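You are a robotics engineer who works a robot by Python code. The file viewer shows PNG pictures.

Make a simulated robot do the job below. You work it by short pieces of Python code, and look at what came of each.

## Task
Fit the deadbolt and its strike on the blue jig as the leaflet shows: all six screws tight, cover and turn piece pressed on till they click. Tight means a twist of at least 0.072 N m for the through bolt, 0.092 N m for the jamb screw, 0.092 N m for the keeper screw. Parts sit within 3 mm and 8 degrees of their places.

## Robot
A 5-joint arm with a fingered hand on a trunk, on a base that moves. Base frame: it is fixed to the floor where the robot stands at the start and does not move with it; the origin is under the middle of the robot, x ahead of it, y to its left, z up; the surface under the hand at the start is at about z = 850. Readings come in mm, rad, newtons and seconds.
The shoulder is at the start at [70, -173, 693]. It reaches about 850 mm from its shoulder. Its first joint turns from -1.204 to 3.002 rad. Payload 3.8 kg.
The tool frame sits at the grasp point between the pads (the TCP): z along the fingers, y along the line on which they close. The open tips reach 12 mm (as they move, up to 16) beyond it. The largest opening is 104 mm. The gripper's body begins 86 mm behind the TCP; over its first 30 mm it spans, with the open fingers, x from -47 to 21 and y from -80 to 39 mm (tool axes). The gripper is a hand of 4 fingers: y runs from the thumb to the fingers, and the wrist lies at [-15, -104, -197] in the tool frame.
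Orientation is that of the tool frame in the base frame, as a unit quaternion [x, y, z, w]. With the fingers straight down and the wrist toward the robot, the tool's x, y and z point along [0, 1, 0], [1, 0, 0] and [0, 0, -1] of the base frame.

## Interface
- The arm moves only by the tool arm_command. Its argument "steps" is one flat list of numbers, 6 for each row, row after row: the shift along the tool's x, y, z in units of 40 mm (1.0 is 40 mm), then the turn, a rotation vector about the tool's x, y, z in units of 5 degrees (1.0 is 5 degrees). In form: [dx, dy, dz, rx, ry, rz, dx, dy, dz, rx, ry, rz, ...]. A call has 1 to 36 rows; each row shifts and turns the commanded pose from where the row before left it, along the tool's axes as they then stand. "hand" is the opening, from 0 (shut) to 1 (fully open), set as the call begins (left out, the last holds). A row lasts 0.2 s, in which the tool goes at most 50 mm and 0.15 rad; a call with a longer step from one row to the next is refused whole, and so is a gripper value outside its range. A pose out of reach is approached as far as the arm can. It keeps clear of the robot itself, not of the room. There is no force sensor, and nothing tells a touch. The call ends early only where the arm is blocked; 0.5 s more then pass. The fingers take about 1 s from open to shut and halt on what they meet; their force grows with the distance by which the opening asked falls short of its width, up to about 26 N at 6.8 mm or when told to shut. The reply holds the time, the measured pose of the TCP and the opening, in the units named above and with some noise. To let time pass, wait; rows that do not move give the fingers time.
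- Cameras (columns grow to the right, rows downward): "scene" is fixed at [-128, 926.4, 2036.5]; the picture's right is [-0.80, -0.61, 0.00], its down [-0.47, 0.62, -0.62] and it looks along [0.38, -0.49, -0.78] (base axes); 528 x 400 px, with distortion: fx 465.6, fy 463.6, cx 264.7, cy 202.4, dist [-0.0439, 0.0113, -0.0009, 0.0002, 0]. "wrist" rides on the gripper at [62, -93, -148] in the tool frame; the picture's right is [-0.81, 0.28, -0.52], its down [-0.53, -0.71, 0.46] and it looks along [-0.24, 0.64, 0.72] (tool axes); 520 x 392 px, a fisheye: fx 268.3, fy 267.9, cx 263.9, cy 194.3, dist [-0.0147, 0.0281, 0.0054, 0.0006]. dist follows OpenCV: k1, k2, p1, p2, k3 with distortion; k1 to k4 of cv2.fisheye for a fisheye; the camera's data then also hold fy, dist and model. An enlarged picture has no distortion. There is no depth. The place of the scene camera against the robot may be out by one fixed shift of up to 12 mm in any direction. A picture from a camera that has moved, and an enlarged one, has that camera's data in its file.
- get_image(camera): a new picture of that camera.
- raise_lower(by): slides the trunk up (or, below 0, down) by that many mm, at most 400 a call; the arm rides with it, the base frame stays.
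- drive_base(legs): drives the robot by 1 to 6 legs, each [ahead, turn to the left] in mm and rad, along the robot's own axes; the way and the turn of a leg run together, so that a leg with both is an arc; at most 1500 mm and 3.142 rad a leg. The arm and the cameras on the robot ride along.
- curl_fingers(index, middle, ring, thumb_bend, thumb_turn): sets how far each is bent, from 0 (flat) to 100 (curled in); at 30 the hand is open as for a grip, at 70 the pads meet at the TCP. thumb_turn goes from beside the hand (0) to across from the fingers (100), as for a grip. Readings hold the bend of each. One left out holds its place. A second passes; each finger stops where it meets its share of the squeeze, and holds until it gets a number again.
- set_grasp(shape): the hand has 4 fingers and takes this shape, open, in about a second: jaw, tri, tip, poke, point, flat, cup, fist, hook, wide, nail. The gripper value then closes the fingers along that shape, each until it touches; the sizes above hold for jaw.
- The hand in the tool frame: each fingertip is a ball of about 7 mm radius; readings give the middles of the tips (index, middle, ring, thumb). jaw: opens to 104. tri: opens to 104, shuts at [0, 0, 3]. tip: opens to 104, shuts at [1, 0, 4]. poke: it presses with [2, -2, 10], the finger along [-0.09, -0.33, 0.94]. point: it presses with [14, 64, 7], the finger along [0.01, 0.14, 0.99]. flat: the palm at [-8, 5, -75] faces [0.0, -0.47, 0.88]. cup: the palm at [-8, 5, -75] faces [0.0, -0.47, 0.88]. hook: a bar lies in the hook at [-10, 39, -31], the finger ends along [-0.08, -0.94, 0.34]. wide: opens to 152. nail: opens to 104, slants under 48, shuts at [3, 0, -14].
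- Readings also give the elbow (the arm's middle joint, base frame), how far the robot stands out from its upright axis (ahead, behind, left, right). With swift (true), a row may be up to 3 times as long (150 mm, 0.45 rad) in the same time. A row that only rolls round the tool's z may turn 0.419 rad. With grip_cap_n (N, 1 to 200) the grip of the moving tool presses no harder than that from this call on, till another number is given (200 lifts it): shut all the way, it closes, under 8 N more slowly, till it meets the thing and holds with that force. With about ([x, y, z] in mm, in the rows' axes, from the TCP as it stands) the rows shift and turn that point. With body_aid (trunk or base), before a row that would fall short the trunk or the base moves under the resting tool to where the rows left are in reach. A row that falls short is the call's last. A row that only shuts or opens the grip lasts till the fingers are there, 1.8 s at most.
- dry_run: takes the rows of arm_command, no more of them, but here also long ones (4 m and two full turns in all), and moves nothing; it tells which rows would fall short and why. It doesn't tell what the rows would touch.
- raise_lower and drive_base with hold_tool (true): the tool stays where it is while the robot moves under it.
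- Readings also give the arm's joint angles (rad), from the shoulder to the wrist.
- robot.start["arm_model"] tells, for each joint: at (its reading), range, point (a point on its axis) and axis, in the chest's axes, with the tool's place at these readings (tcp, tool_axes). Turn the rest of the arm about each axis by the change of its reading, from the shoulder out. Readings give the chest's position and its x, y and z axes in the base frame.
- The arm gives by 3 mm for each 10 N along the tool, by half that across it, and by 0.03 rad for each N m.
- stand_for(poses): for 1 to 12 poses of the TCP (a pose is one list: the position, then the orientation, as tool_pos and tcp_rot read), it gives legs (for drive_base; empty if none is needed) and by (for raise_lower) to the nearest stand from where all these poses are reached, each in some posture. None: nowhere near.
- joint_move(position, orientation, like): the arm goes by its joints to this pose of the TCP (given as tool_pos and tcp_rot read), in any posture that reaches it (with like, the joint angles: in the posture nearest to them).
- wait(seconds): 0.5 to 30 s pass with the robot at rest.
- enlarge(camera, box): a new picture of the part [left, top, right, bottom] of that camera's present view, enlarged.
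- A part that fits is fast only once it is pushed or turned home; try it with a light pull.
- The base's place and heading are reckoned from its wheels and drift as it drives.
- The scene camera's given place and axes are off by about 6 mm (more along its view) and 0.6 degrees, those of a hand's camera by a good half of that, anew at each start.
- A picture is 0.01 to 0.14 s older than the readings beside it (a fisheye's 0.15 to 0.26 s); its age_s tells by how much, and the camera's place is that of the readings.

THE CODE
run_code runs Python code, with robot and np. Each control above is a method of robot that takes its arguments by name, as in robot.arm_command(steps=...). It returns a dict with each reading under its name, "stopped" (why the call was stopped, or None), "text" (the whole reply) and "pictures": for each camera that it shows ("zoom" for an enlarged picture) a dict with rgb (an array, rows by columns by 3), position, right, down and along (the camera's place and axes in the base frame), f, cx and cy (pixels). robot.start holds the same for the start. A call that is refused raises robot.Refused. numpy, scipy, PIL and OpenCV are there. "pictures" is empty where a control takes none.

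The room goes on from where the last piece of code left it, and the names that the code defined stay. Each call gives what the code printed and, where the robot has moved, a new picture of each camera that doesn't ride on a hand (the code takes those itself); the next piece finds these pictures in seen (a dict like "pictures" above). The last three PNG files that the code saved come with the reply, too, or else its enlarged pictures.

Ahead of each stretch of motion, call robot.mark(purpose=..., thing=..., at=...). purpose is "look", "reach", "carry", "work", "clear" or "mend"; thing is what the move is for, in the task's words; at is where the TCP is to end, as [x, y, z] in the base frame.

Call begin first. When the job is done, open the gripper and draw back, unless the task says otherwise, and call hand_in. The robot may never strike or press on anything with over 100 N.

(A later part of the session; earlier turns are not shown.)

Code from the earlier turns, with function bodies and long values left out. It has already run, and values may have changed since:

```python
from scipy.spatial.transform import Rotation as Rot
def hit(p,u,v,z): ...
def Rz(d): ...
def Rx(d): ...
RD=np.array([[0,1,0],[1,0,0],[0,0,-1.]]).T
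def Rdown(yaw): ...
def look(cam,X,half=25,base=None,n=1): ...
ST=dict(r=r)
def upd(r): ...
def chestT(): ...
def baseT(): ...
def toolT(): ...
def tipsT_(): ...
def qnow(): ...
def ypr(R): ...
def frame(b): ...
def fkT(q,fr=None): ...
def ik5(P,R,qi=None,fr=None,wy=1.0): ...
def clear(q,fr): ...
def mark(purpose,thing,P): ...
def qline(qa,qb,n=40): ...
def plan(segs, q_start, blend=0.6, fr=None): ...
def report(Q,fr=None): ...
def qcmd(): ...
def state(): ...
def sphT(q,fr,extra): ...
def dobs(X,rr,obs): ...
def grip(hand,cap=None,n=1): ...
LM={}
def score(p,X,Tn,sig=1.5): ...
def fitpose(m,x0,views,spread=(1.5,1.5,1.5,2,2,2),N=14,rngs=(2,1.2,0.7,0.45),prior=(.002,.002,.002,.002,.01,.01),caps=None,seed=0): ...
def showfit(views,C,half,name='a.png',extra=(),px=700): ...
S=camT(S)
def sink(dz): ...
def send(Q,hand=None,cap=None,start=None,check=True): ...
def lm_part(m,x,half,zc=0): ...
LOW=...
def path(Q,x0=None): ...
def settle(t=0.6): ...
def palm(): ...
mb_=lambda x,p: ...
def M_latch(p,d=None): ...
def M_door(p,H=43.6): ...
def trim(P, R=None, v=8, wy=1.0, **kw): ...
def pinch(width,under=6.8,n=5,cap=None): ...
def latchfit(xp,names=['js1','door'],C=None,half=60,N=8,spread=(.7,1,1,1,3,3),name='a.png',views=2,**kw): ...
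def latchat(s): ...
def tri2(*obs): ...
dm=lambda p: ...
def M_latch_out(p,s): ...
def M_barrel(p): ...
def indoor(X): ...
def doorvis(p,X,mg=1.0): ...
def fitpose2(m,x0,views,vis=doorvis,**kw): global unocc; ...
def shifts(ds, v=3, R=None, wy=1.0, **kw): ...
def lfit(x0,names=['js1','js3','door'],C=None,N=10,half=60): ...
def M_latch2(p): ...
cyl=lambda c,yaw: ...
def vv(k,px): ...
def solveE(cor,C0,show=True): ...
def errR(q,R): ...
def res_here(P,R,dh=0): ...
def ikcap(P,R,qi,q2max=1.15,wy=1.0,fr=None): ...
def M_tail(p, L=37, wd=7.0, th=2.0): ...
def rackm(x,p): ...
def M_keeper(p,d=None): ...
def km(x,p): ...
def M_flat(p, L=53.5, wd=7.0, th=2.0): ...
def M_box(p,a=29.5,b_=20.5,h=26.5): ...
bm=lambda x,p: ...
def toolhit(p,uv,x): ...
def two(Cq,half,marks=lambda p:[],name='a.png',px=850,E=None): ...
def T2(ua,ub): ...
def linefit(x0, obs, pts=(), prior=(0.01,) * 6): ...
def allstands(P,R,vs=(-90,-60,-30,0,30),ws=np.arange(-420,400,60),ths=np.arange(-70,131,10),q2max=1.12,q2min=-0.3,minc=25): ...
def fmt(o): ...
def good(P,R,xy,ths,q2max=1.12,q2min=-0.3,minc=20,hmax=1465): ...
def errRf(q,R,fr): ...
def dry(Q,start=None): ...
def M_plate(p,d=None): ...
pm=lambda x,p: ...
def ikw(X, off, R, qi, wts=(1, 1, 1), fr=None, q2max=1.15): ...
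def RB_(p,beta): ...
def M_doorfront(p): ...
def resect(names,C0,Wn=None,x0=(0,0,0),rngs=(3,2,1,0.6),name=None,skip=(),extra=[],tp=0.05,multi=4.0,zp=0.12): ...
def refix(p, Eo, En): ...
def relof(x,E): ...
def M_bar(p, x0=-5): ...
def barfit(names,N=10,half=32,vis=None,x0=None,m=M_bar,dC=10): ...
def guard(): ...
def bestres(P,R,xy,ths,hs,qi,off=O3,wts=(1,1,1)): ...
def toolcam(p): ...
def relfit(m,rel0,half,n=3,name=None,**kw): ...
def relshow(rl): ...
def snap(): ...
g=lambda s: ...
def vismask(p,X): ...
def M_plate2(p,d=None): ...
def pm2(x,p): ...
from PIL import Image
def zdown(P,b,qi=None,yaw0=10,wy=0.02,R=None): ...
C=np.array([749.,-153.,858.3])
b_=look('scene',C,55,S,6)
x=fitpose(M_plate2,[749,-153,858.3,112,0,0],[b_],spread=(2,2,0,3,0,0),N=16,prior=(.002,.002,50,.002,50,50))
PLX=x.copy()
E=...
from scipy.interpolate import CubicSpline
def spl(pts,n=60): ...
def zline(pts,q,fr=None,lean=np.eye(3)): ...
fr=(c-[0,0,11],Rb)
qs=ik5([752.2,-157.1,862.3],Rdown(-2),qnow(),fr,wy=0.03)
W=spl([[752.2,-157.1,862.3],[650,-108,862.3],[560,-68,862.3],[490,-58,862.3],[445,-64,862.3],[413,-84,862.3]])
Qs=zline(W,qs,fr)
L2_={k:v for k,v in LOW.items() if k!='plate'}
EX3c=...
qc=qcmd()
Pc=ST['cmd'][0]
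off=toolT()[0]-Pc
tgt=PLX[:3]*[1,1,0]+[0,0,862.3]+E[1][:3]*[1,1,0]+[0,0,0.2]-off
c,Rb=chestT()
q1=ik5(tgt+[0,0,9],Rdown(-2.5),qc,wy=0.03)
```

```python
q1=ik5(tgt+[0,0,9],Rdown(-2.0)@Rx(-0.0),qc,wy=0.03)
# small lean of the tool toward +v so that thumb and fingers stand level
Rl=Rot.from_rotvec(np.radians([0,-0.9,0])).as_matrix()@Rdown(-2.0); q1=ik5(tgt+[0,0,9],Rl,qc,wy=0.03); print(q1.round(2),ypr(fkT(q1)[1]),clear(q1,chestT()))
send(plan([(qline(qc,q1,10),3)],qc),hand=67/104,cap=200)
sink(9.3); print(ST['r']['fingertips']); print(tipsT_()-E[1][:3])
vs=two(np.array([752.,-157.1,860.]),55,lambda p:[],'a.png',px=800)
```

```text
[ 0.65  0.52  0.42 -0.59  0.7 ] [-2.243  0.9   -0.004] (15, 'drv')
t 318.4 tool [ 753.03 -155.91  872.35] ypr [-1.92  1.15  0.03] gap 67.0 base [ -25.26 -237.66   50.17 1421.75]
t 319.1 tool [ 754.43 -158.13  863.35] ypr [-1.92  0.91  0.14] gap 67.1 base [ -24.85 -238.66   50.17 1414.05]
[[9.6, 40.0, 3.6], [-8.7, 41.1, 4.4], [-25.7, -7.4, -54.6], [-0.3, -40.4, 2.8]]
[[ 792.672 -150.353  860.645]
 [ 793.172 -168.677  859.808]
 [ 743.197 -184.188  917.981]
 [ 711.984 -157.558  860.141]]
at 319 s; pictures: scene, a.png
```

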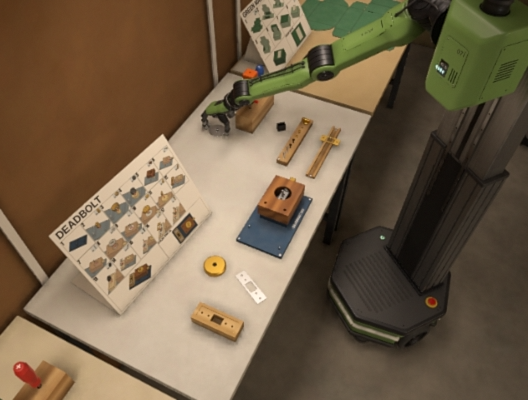

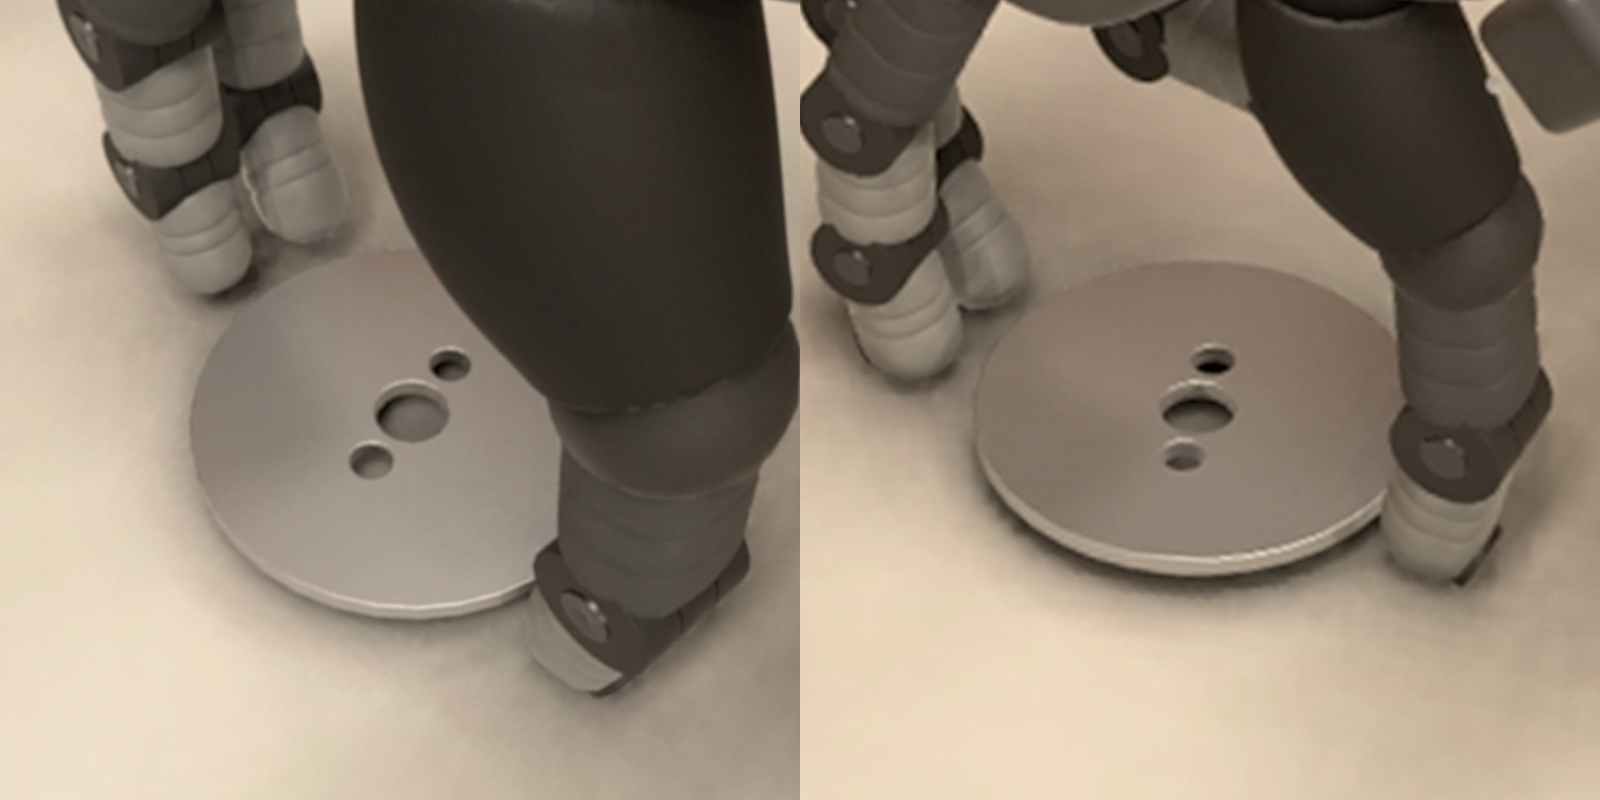

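```python
qc=qcmd(); Pc,Rcm=ST['cmd']; print(Pc,ypr(Rcm))
lean=Rdown(ypr(Rcm)[0]).T@Rcm; lean=Rx(0.8) if ypr(Rdown(0)@Rx(0.8))[1]>0 else Rx(-0.8); print(ypr(Rdown(0)@lean))
z0=Pc[2]
W=spl([Pc,[650,-108,z0-0.8],[560,-68,z0-0.9],[490,-58,z0-0.9],[445,-63,z0-0.9],[414,-80,z0-0.9]])
Qs=zline(W,qc,None,lean)
Q=plan([(Qs,34)],qc,blend=0.3); report(Q); path(Q); print(dry(Q))
```

```text
[ 752.51  -157.587  863.192] [-2.164  0.849  0.098]
[0.  0.8 0. ]
rows 14 clear (17, 'drv') end [414.  -80.  862.3] [38.42  0.63  0.5 ] [-0.27  0.2   1.85 -0.94  0.32]
[[ 749.4 -156.1  863.1   -2.1    0.8    0.     0.5]
 [ 739.6 -151.4  863.    -1.9    0.8   -0.     0.5]
 [ 720.6 -142.4  862.8   -0.6    0.8   -0.     0.5]
 [ 693.9 -129.6  862.6    2.1    0.8    0.     0.5]
 [ 663.9 -114.9  862.4    6.     0.8    0.1    0.5]
 [ 634.1  -99.8  862.3   10.5    0.8    0.1    0.4]
 [ 604.2  -85.   862.2   15.2    0.8    0.2    0.4]
 [ 573.3  -72.4  862.2   20.     0.7    0.3    0.4]
 [ 541.2  -63.5  862.2   24.6    0.7    0.3    0.3]
 [ 508.1  -59.   862.2   28.9    0.7    0.4    0.3]
 [ 474.8  -58.2  862.2   33.     0.7    0.4    0.2]
 [ 443.1  -64.1  862.2   36.3    0.6    0.5    0.2]
 [ 422.1  -74.7  862.3   37.9    0.6    0.5    0.2]
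 [ 414.   -80.   862.3   38.4    0.6    0.5    0.2]]
every row is in reach
at 319 s; pictures: scene
```

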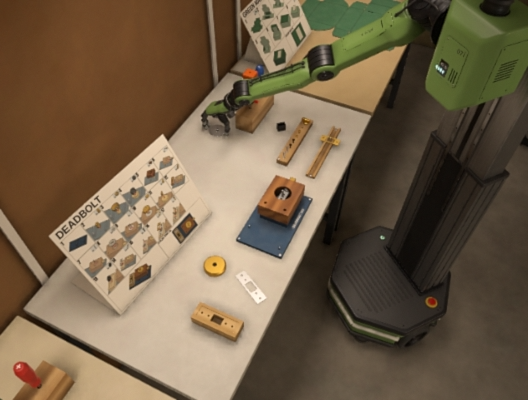

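```python
mark('carry','mounting plate',[414,-80,862.3])
r=grip(54.5/104,cap=4,n=2)
send(Q); print(ST['r']['fingertips'],ST['r']['bend'])
vs=two(np.array([414.,-80.,860.]),70,lambda p:[],'a.png',px=800)
```

```text
t 320.4 tool [ 754.21 -158.19  863.85] ypr [-1.92  1.    0.21] gap 57.1 base [ -25.38 -238.76   50.17 1414.15]
[[9.5, 34.6, 4.0], [-8.7, 35.8, 3.9], [-25.1, -5.5, -61.3], [-0.7, -35.6, 2.3]] [48.0, 48.0, 99.0, 48.0, 100.0]
t 323.7 tool [413.63 -79.44 862.55] ypr [38.26  0.58  0.72] gap 54.6 base [ -25.34 -238.56   50.17 1414.15]
[[9.1, 34.1, 3.2], [-8.0, 35.2, 3.7], [-25.3, -6.6, -55.1], [-0.4, -34.4, 3.4]] [49.0, 49.0, 95.0, 49.0, 100.0]
at 324 s; pictures: scene, a.png
```

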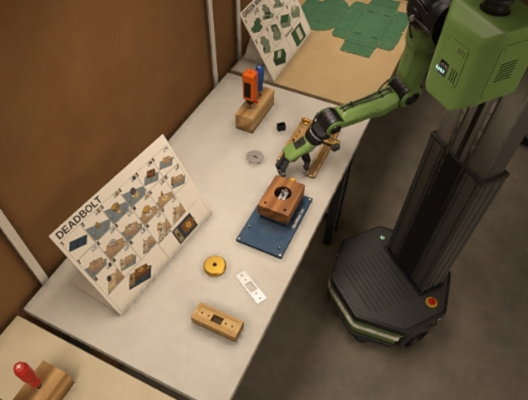

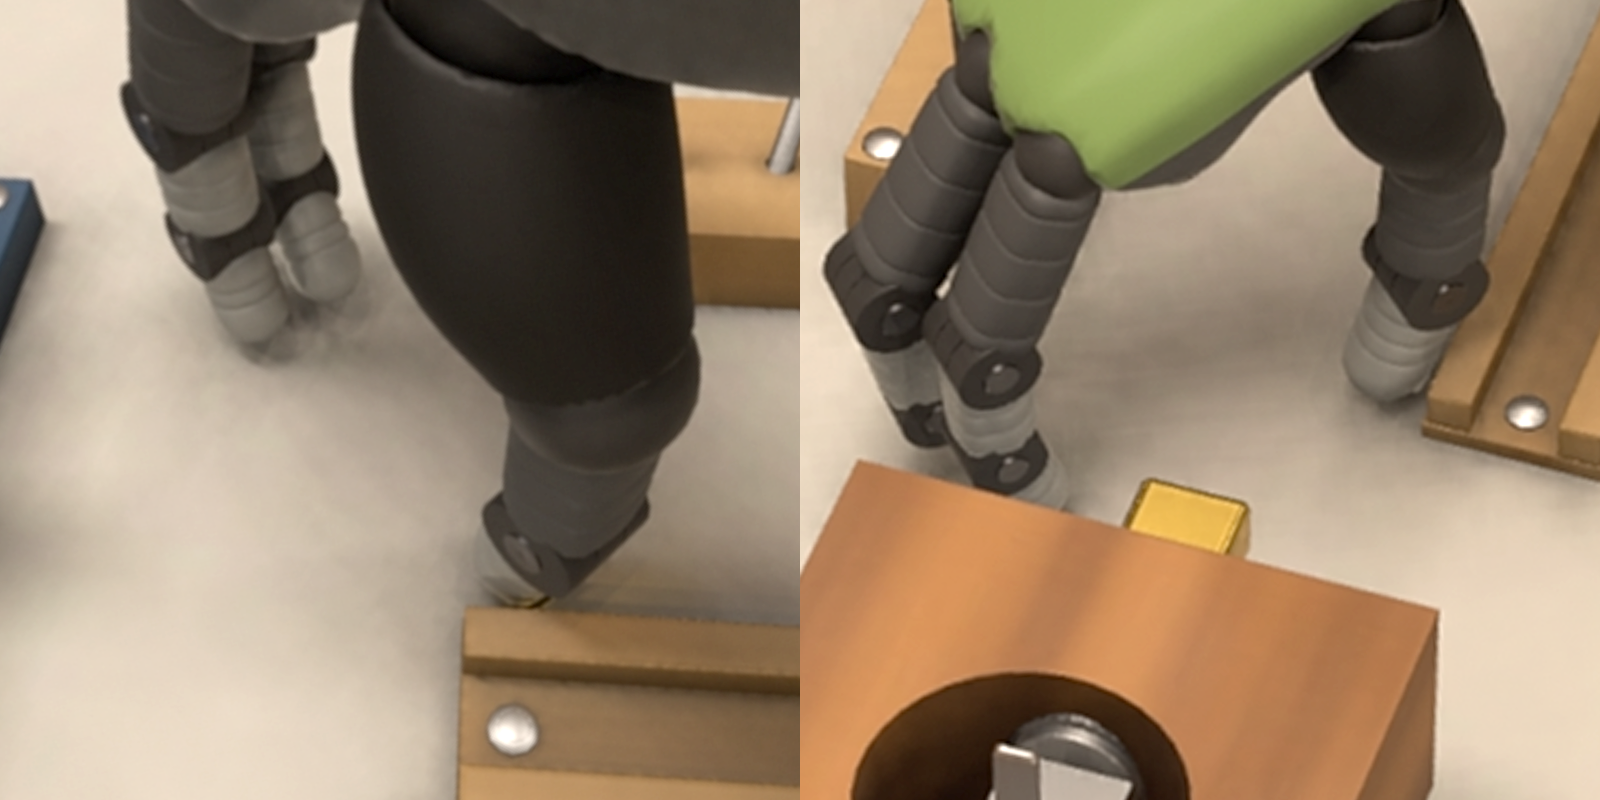

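```python
X=hit(S,255,157.5,858.3); print(X)
b_=look('scene',X,55,S,6)
best=[]
for y0 in (0,45,90,135):
    x=fitpose(M_plate2,[X[0],X[1],858.3,y0,0,0],[b_],spread=(3,3,0,20,0,0),N=12,prior=(.002,.002,50,.002,50,50)); best.append((float(score(b_,*ST['mod'](b_),1.5)),x,ST['mod']))
best.sort(key=lambda o:-o[0]); x=best[0][1]; ST['mod']=best[0][2]
PLX=x.copy(); showfit([b_],X,42,'a.png'); print(PLX)
LM['plate']=lm_part(M_plate2,PLX,36)
E=resect([k for k in LM],toolT()[0],None,(0,0,0),extra=palm()[:1],multi=3,name='b.png'); ST['E']=E
print(tipsT_()-E[1][:3])
```

```text
[564.991 -90.554 858.3  ]
  score 0.378 [565.96 -95.12 858.3    5.68   0.    -0.  ]
  score 0.366 [565.5  -93.38 858.3    8.27  -0.     0.  ]
  score 0.365 [566.61 -92.26 858.3   -6.85   0.     0.  ]
  score 0.789 [568.15 -95.6  858.3  -12.82   0.     0.  ]
  score 0.345 [567.28 -91.35 858.3   14.9    0.     0.  ]
  score 0.339 [568.33 -90.63 858.3   14.58   0.     0.  ]
  score 0.583 [568.21 -95.5  858.3   58.18   0.     0.  ]
  score 0.582 [568.19 -95.55 858.3   53.72   0.     0.  ]
  score 0.581 [568.18 -95.57 858.3   65.91   0.     0.  ]
  score 0.621 [568.22 -95.53 858.3  135.43   0.     0.  ]
  score 0.429 [568.52 -93.21 858.3  152.69  -0.     0.  ]
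  score 0.388 [569.31 -92.51 858.3  148.23  -0.     0.  ]
[568.151 -95.597 858.3   -12.818   0.      0.   ]
resect [-0.26  1.13  0.91  0.07  0.11 -0.16] scores [0.43, 0.42, 0.41, 0.41] {'js0': 0.73, 'js1': 0.73, 'pin0': 0.03, 'pin2': 0.33, 'pin3': 0.02, 'door': 0.79, 'ks2': 0.58, 'tb2': 0.03, 'doorF': 0.65}
[[ 435.064  -52.271  859.005]
 [ 446.521  -65.011  858.46 ]
 [ 423.821 -105.214  916.533]
 [ 387.164 -102.135  857.695]]
at 324 s; pictures: a.png, b.png
```

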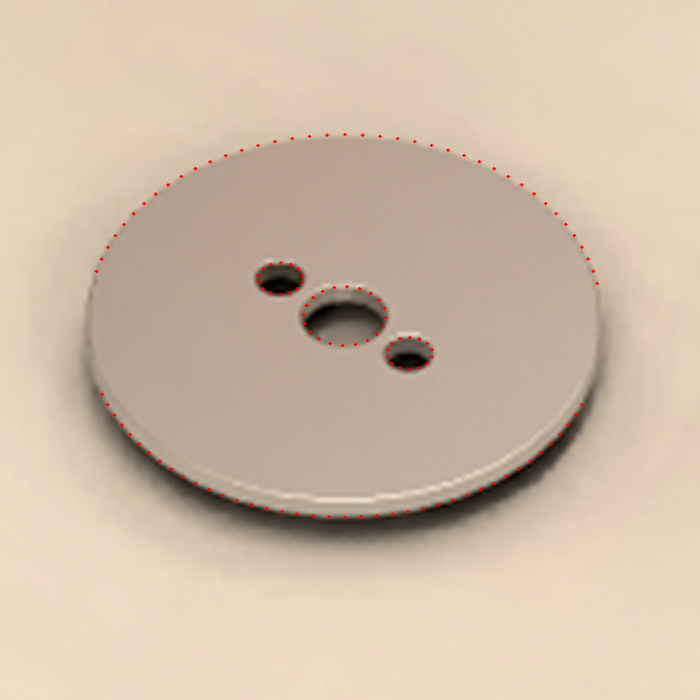

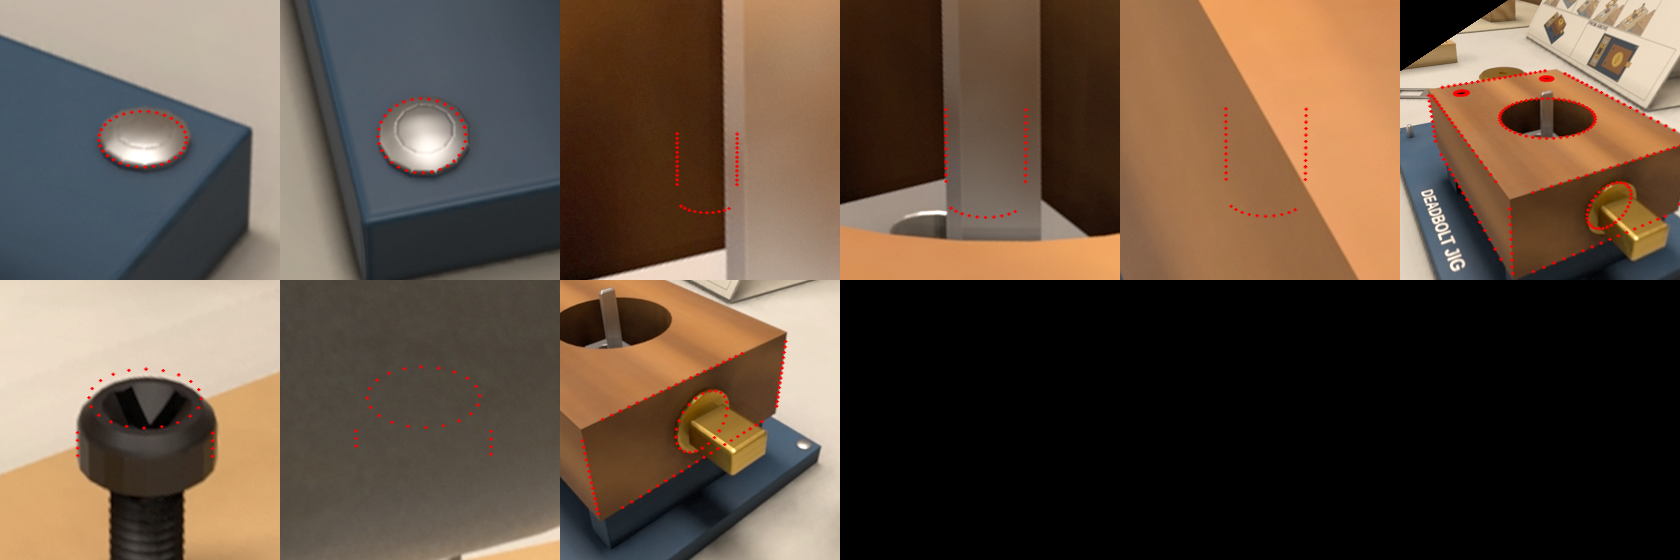

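```python
xy=baseT()[:2]
def yawtab(P,ths,hs,yaws=np.arange(-60,121,15),tol=0.6,q2max=1.15,R=None,minc=15,xy=None):
    xy=baseT()[:2] if xy is None else xy
    for th in ths:
        s=''
        for h in hs:
            fr=frame(np.array([xy[0],xy[1],th,h])); sol=[]
            for y0 in yaws:
                Rr=Rdown(y0) if R is None else Rz(y0)@R
                try: q=ik5(np.array(P,float),Rr,None,fr,wy=0.02)
                except Exception: continue
                Pq,Rq=fkT(q,fr); e=np.degrees(Rot.from_matrix(Rq@Rr.T).as_rotvec()); 
                M=Rq@(RD if R is None else R).T; y=np.degrees(np.arctan2(M[1,0]-M[0,1],M[0,0]+M[1,1])); tl=np.degrees(np.arccos(np.clip(M[2,2],-1,1)))
                if np.linalg.norm(Pq-P)<0.3 and tl<tol and q[1]<q2max and abs(q[3])<1.97 and clear(q,fr)[0]>minc and all(abs(y-z)>5 for z in sol): sol.append(y)
            s+=f' |{h}: '+','.join(f'{y:.0f}' for y in sorted(sol))
        print(th,s)
hs=(1380,1414,1450,1480)
for n,P in (('plate',[568,-96,862]),('rail',[358,-120,871]),('door',[390.8,72.2,945])):
    print(n); yawtab(P,(50.2,60,70,75,80,85,90,95),hs,yaws=np.arange(-45,91,22))
```

```text
plate
50.2  |1380: 14 |1414: 17 |1450: 19 |1480: 21
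60  |1380: -103,2 |1414: -110,9 |1450: 14 |1480: 17
70  |1380:  |1414: -46,-23,-17 |1450: -68,4 |1480: -83,13
75  |1380:  |1414:  |1450:  |1480: -46,10
80  |1380:  |1414: 39,45 |1450:  |1480: -2,6,12,19
85  |1380:  |1414: 22,78 |1450: 21,56 |1480: 11,41
90  |1380:  |1414: 16,90 |1450: 14,73 |1480: 10,61
95  |1380:  |1414: 12 |1450: 11,84 |1480: 8,72
rail
50.2  |1380: 41 |1414: 41 |1450: 42 |1480: 43
60  |1380: 45 |1414: 47 |1450: 47 |1480: 48
70  |1380: 66 |1414: 61 |1450: 59 |1480: 58
75  |1380: 97 |1414: 76 |1450: 68 |1480: -78,65
80  |1380:  |1414: 95 |1450: -63,80 |1480: -67,75
85  |1380: -39 |1414: -46,112 |1450: -52,93 |1480: -56,85
90  |1380: -28 |1414: -35 |1450: -42,105 |1480: -47,95
95  |1380: -20 |1414: -27 |1450: -34,115 |1480: -39,104
door
50.2  |1380: 57 |1414: 56 |1450: 56 |1480: 55
60  |1380: 50 |1414: 51 |1450: 51 |1480: 52
70  |1380: 42 |1414: 44 |1450: 47 |1480: 49
75  |1380: 37 |1414: 41 |1450: 45 |1480: 47
80  |1380: 30 |1414: 37 |1450: 42 |1480: 46
85  |1380: 18 |1414: 30 |1450: 40 |1480: 46
90  |1380:  |1414: 12 |1450: 36 |1480: 48
95  |1380:  |1414:  |1450: -1,7,18,46,51 |1480: -22,64,69
at 324 s; pictures: none, as the robot has not moved
```

```python
LOW['plate']=([PLX[0]-31,PLX[1]-31,850.],[PLX[0]+31,PLX[1]+31,859])
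qc=qcmd(); Pc=ST['cmd'][0]
tgt=np.array([PLX[0]+0.7,PLX[1]+0.5,874.5])
W=spl([Pc,[430,-70,874],[480,-60,884],[535,-75,882],tgt])
Qs=zline(W,qc,None,lean); Q=plan([(Qs,32)],qc,blend=0.3); report(Q); path(Q); print(dry(Q))
for q in Q:
    X,rr=sphT(q,chestT(),EX3c); print(dobs(X[-len(EX3c):],rr[-len(EX3c):],LOW).round(0))
```

```text
rows 8 clear (66, 'table') end [568.9 -95.1 874.5] [16.76  0.77  0.23] [ 0.03  0.4   1.52 -1.01  0.68]
[[419.4 -76.2 867.2  37.9   0.6   0.5   0.2]
 [435.6 -67.7 876.1  36.3   0.6   0.5   0.2]
 [462.1 -61.  882.4  33.4   0.7   0.4   0.2]
 [491.  -61.2 884.2  29.7   0.7   0.4   0.3]
 [519.1 -68.3 883.6  25.4   0.7   0.3   0.3]
 [544.5 -80.1 880.2  21.1   0.7   0.3   0.4]
 [561.8 -90.6 876.3  18.    0.8   0.2   0.4]
 [568.9 -95.1 874.5  16.8   0.8   0.2   0.4]]
every row is in reach
[35. 36.  4.  7. 22. 26. 40. 39.  1. 32.]
[27. 41. 21. 21. 16. 29. 43. 40. 11. 43.]
[29. 39. 20. 22. 31. 46. 60. 56. 19. 53.]
[33. 20. 16.  7. 49. 70. 63. 81. 27. 66.]
[21. 13. 11.  3. 42. 64. 59. 87. 44. 81.]
[11. 10. 11. -4. 33. 57. 55. 81. 43. 80.]
[ 6.  6.  9.  9. 28. 53. 54. 77. 39. 76.]
[ 4.  6.  4. 16. 29. 53. 55. 76. 38. 75.]
at 324 s; pictures: scene
```

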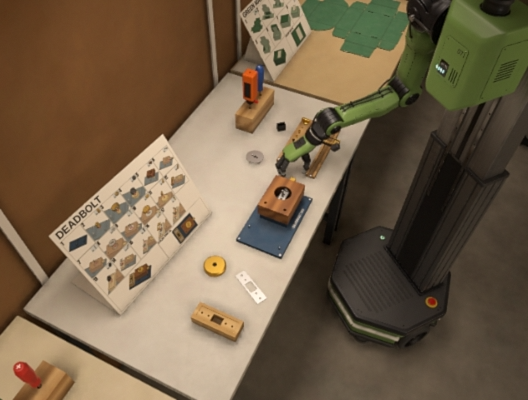

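```python
mark('mend','mounting plate',tgt)
send(Q,hand=68/104,cap=200); settle(0.5)
E=resect(['plate','js0','js1','door','rkA','rkB','rkC','bs2','ks2'],toolT()[0],None,(0.7,0.9,0.4),extra=palm()[:1],multi=3,name='b.png'); ST['E']=E
qc=qcmd(); print(ST['cmd'][0],toolT()[0]-E[1][:3],PLX); print(tipsT_()-E[1][:3])
vs=two(PLX[:3]+[0,0,5],60,lambda p:[],'a.png',px=800)
```

```text
t 325.8 tool [569.25 -94.69 875.15] ypr [16.74  0.8   0.2 ] gap 69.2 base [ -24.89 -238.85   50.17 1413.75]
resect [ 0.97  1.18  1.25  0.03  0.05 -0.16] scores [0.64, 0.63, 0.63, 0.57] {'plate': 0.6, 'js0': 0.68}
[569.29  -94.839 874.613] [568.254 -95.965 874.004] [568.151 -95.597 858.3   -12.818   0.      0.   ]
[[ 604.992  -75.923  870.74 ]
 [ 609.653  -92.796  870.598]
 [ 568.461 -122.442  928.946]
 [ 527.329 -108.689  870.757]]
at 326 s; pictures: scene, b.png, a.png
```

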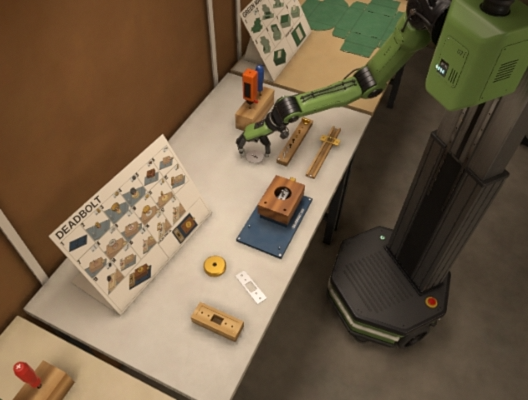

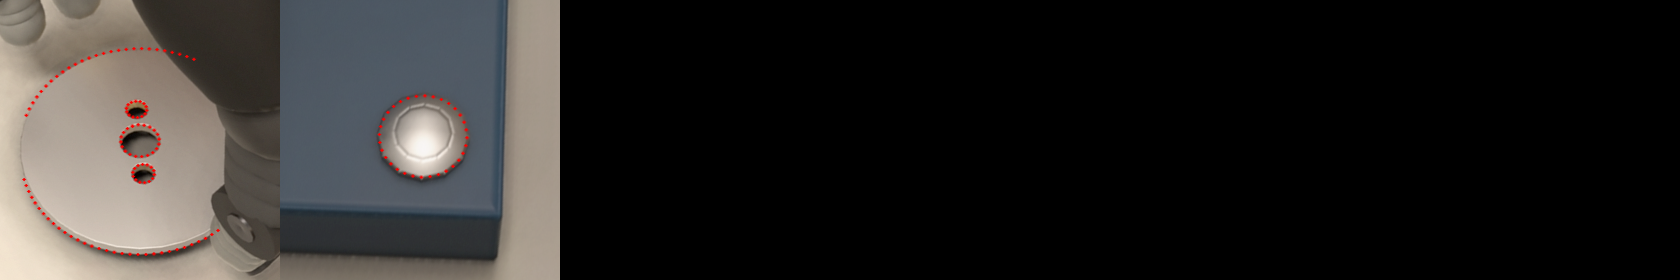

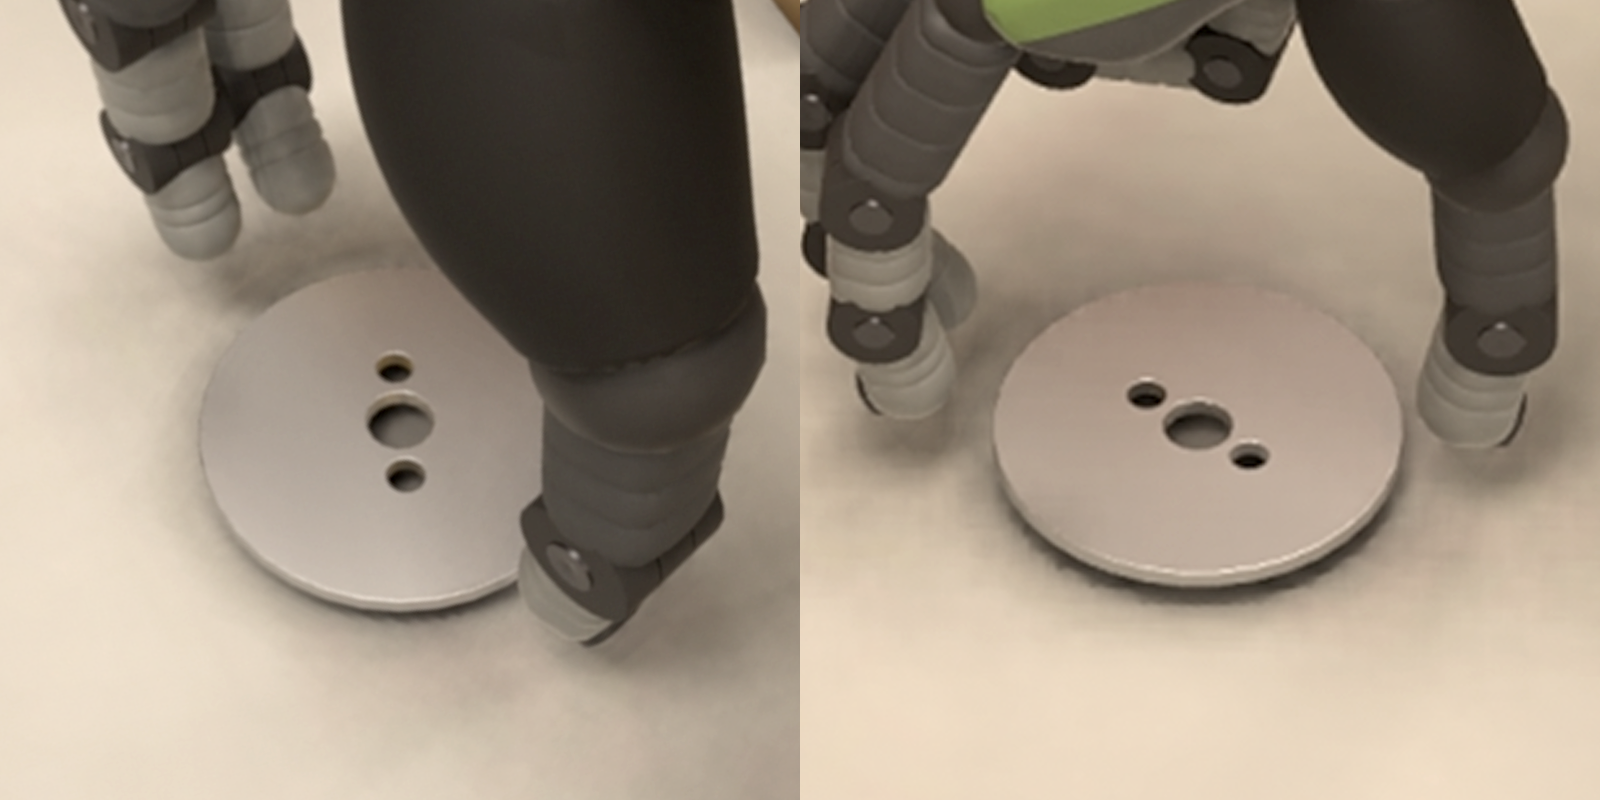

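```python
qc=qcmd(); Pc,Rcm=ST['cmd']; d0=np.array([1.0,1.2,0.6]); d1=np.array([0.1,0.6,0.7])
Pg=np.array([PLX[0],PLX[1],861.9])+d0
qg=ik5(Pg,Rcm,qc,wy=0.03); Qd=plan([(qline(qc,qg,10),6)],qc); report(Qd)
Pp=Pg-[0,0,2.2]; qp=ik5(Pp,Rcm,qg,wy=0.03)
pts=[Pg+[0,0,3],np.array([548,-82,868.5])+d0,np.array([515,-67,871])+d0,np.array([470,-62,874])+d1,np.array([430,-71,879])+d1,np.array([395,-92,881])+d1,np.array([362,-117,880])+d1]
W=spl(pts); q3=ik5(pts[0],Rcm,qg,wy=0.03); Qs=zline(W,q3,None,lean)
Pe=np.array([358,-120,873.5])+d1; Qe=zline([W[-1]+(Pe-W[-1])*t for t in np.linspace(0,1,6)[1:]],Qs[-1],None,lean)
Qc=plan([(qline(qp,q3,6),14),(Qs,47),(Qe,14)],qp,blend=0.25); path(Qc)
print(dry(np.vstack([Qd,[qp],Qc])))
```

```text
rows 2 clear (62, 'table') end [569.2 -94.4 862.5] [17.76  0.77  0.25] [ 0.04  0.39  1.47 -0.96  0.66]
[[ 566.4  -92.5  866.    18.     0.8    0.2    0.4]
 [ 549.5  -81.2  868.9   21.2    0.7    0.3    0.4]
 [ 520.7  -67.6  871.3   26.     0.7    0.3    0.3]
 [ 480.   -61.3  873.7   31.6    0.7    0.4    0.3]
 [ 438.1  -67.8  878.5   36.     0.6    0.5    0.2]
 [ 402.2  -86.5  881.4   38.8    0.6    0.5    0.2]
 [ 377.5 -104.5  881.3   40.5    0.6    0.5    0.2]
 [ 362.3 -116.2  880.7   41.5    0.6    0.5    0.2]
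 [ 358.1 -119.4  874.2   42.     0.6    0.5    0.2]]
every row is in reach
at 326 s; pictures: scene
```

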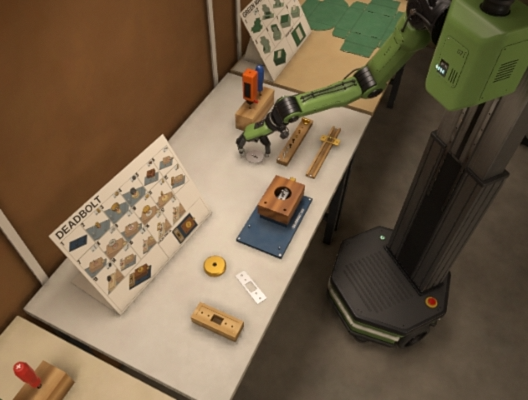

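```python
mark('reach','mounting plate',Pg)
send(Qd,hand=64/104); print(ST['r']['fingertips'])
r=grip(49/104,cap=3.5,n=1)
send(np.array([qp,qp])); print(ST['r']['fingertips'],ST['r']['bend'])
vs=two(PLX[:3]+[0,0,2],55,lambda p:[],'a.png',px=800)
```

```text
t 327.1 tool [569.56 -94.14 862.25] ypr [17.57  0.8   0.21] gap 64.2 base [ -24.87 -238.76   50.17 1413.75]
[[8.7, 37.7, 3.8], [-9.3, 38.9, 3.9], [-25.3, -6.7, -55.1], [0.6, -39.3, 3.4]]
t 328.2 tool [569.6  -93.94 861.95] ypr [17.57  0.63  0.36] gap 55.6 base [ -24.54 -238.62   50.17 1413.75]
[[9.2, 34.0, 3.1], [-9.0, 34.8, 3.7], [-24.4, -6.4, -59.5], [0.2, -37.3, 3.1]] [49.0, 49.0, 98.0, 50.0, 100.0]
t 328.7 tool [568.95 -94.12 862.15] ypr [17.57  0.71  0.28] gap 55.5 base [ -25.2  -238.89   50.17 1413.85]
[[9.2, 34.0, 3.1], [-9.0, 34.8, 3.7], [-24.8, -6.3, -61.1], [0.3, -37.0, 2.0]] [49.0, 49.0, 99.0, 50.0, 100.0]
at 329 s; pictures: scene, a.png
```

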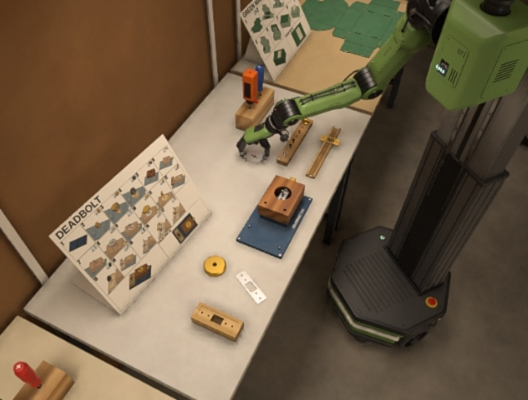

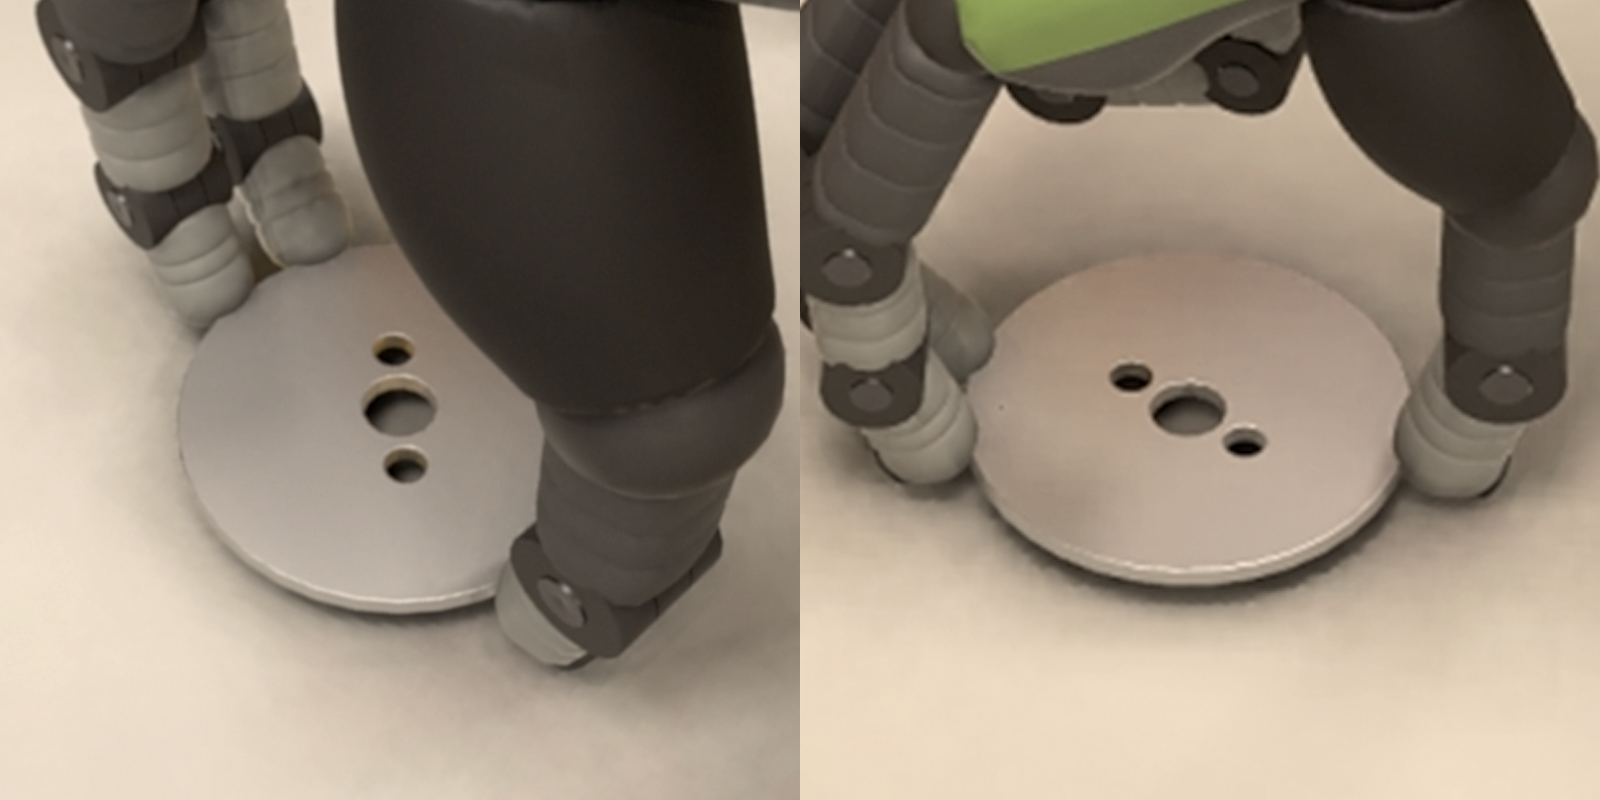

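```python
mark('carry','mounting plate',Pe)
send(Qc); print(ST['r']['fingertips'],ST['r']['bend'])
vs=two(np.array([358,-120,868.]),65,lambda p:[],'a.png',px=800)
```

```text
t 330.9 tool [ 357.61 -121.21  873.45] ypr [42.03  0.6   0.58] gap 47.1 base [ -24.75 -238.68   50.17 1413.75]
[[8.0, 31.1, 4.5], [-8.9, 31.1, 4.0], [-25.8, -7.2, -56.1], [-0.1, -31.2, 3.8]] [51.0, 51.0, 95.0, 52.0, 100.0]
at 331 s; pictures: scene, a.png
```

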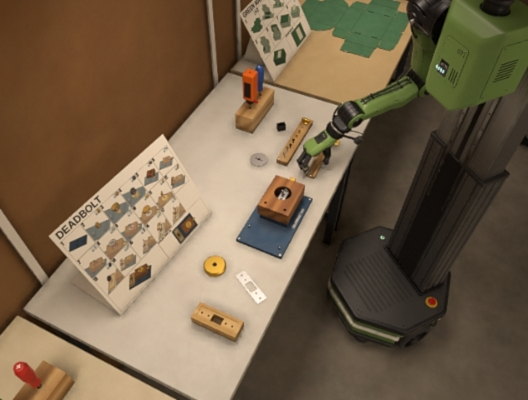

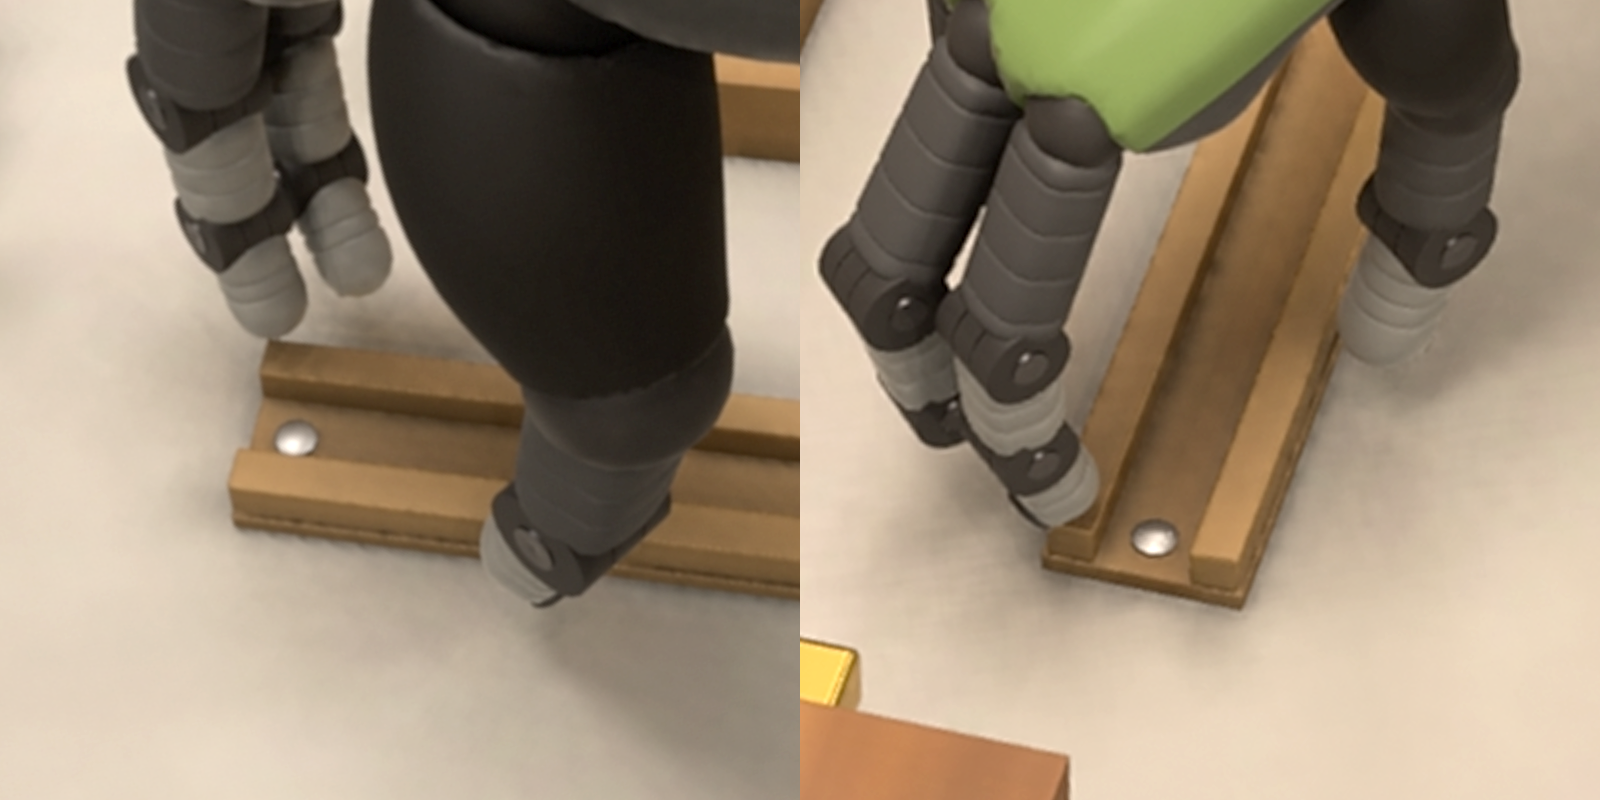

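```python
def findplate(X,z=858.3,yaws=(0,45,90,135),name='a.png',N=12):
    X=np.array([X[0],X[1],z]); b_=look('scene',X,55,S,6); best=[]
    import io,contextlib
    with contextlib.redirect_stdout(io.StringIO()):
        x=fitpose(M_plate2,[X[0],X[1],z,0,0,0],[b_],spread=(3,3,0,60,0,0),N=24,prior=(.002,.002,50,.002,50,50)); X=x[:3]
        for y0 in yaws:
            x=fitpose(M_plate2,[X[0],X[1],z,y0,0,0],[b_],spread=(0.7,0.7,0,20,0,0),N=N,prior=(.002,.002,50,.002,50,50)); best.append((float(score(b_,*ST['mod'](b_),1.5))/len(ST['mod'](b_)[0]),x,ST['mod']))
    best.sort(key=lambda o:-o[0]); ST['mod']=best[0][2]; showfit([b_],X,42,name); print([round(o[0],2) for o in best],best[0][1]); return best[0][1]
X=hit(S,259,160,858.3); print(X)
PLX=findplate(X+[2,-4,0])
LM['plate']=lm_part(M_plate2,PLX,36); LOW['plate']=([PLX[0]-31,PLX[1]-31,850.],[PLX[0]+31,PLX[1]+31,859])
leaf_=Image.open('leaflet.png'); print(leaf_.size); leaf_.resize((1400,int(1400*leaf_.size[1]/leaf_.size[0]))).save('b.png')
```

```text
[547.183 -85.688 858.3  ]
[0.8, 0.8, 0.8, 0.58] [550.25  -89.654 858.3    -0.16    0.      0.   ]
(1800, 1270)
at 331 s; pictures: a.png, b.png
```

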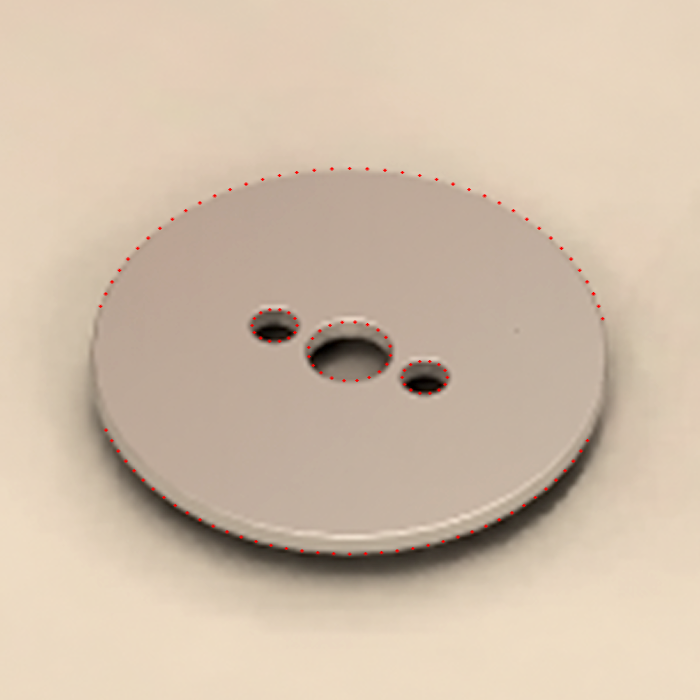

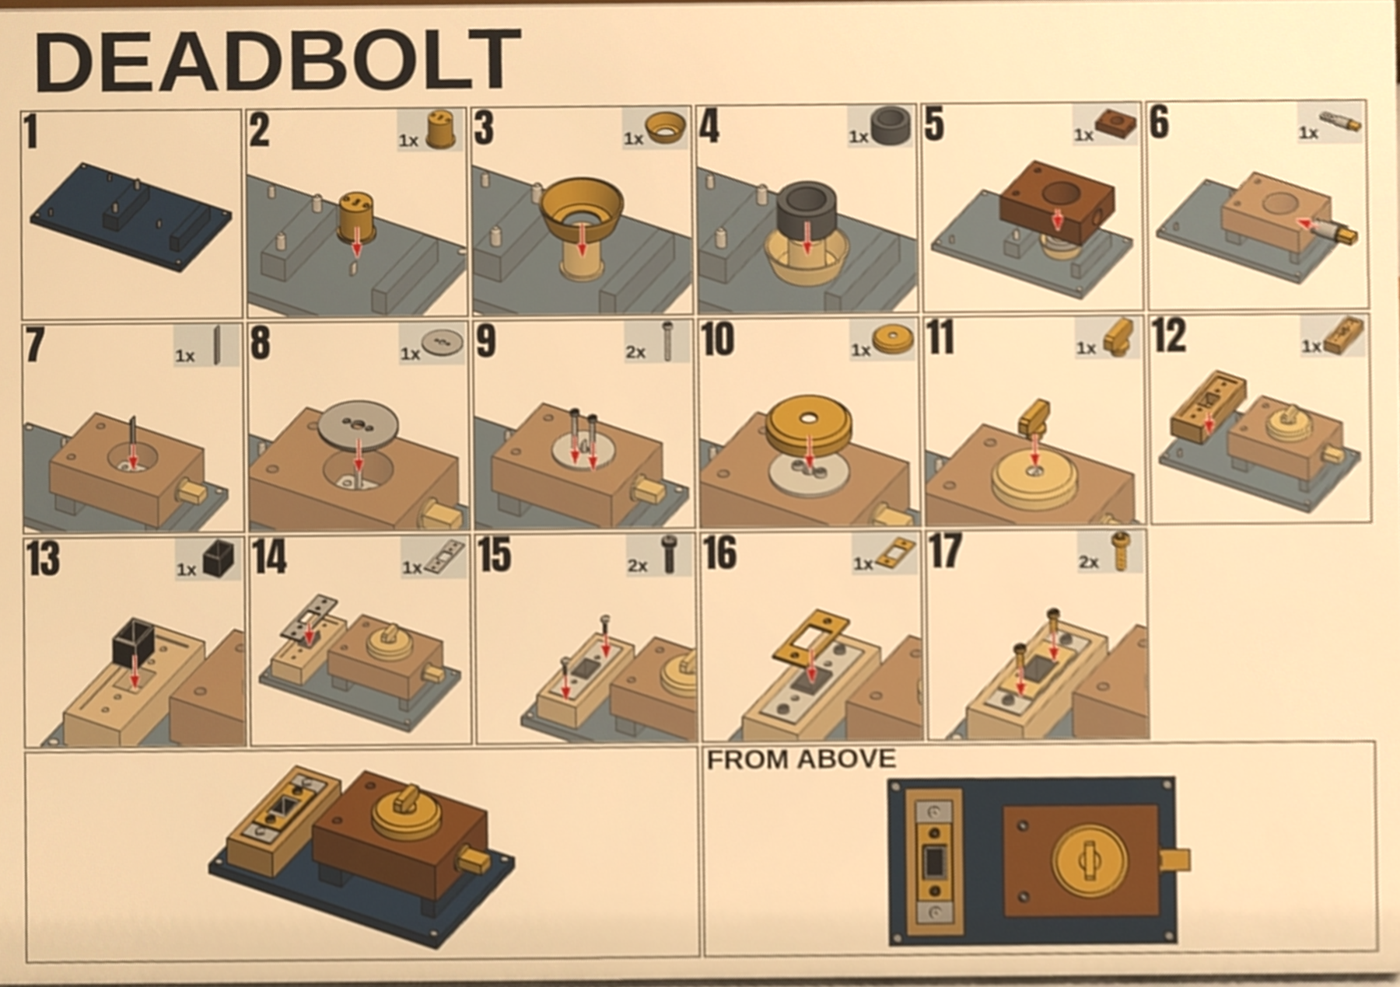

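```python
qc=qcmd(); Pc=ST['cmd'][0]
psi=20.; xd=Rdown(psi)[:,0]; d0=np.array([1.0,1.2,0.6])
tgt=np.array([PLX[0],PLX[1],876.])-4*xd+d0
W=spl([Pc,[372,-110,884],[415,-78,888],[470,-61,888],[520,-70,885],tgt])
Qs=zline(W,qc,None,np.eye(3)); Q=plan([(Qs,36)],qc,blend=0.3); report(Q); path(Q); print(dry(Q))
mark('mend','mounting plate',tgt)
send(Q,hand=70/104,cap=9)
r=upd(robot.curl_fingers(ring=70)); state(); print(r['fingertips'],r['bend'])
E=resect(['plate','js0','js1','door','rkA','rkB','rkC','bs2','ks2'],toolT()[0],None,(0.9,1.1,1.0),extra=palm()[:1],multi=3,name='b.png'); ST['E']=E
print(tipsT_()-E[1][:3]-PLX[:3])
vs=two(PLX[:3]+[0,0,8],60,lambda p:[tipsT_()-E[1][:3]],'a.png',px=800)
```

```text
rows 9 clear (77, 'table') end [552.6 -92.2 876.6] [17.93  0.   -0.  ] [ 0.01  0.38  1.57 -1.04  0.66]
[[ 361.8 -116.8  877.7   41.1    0.    -0.     0.2]
 [ 378.2 -105.3  885.9   39.7    0.    -0.     0.2]
 [ 403.2  -86.1  888.4   38.     0.    -0.     0.2]
 [ 432.6  -69.6  887.6   35.7   -0.    -0.     0.2]
 [ 465.3  -61.6  887.8   32.2   -0.    -0.     0.3]
 [ 498.9  -63.4  887.    27.6   -0.    -0.     0.3]
 [ 528.2  -74.6  883.2   22.8   -0.    -0.     0.3]
 [ 545.8  -86.7  878.7   19.3    0.    -0.     0.4]
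 [ 552.6  -92.2  876.6   17.9    0.    -0.     0.4]]
every row is in reach
t 333.2 tool [552.46 -92.47 875.65] ypr [18.18  0.    0.  ] gap 73.4 base [ -24.62 -238.5    50.17 1413.75]
t 334.5 tool [552.48 -92.37 878.05] ypr [17.92 -0.08 -0.09] gap 71.3 base [ -24.75 -238.68   50.17 1413.75]
[[6.7, 41.9, 3.6], [-9.5, 42.1, 4.2], [-26.3, -5.9, -45.4], [-0.4, -44.0, 3.2]] [43.0, 43.0, 89.0, 41.0, 99.0]
resect [ 2.16  0.56 -0.8   0.01  0.   -0.14] scores [0.58, 0.58, 0.58, 0.58] {'plate': 0.6, 'js0': 0.6, 'rkA': 0.54}
[[ 37.864  15.986  16.867]
 [ 43.039   0.633  16.283]
 [  2.605 -30.05   65.983]
 [-41.681 -17.205  17.422]]
at 334 s; pictures: scene, b.png, a.png
```

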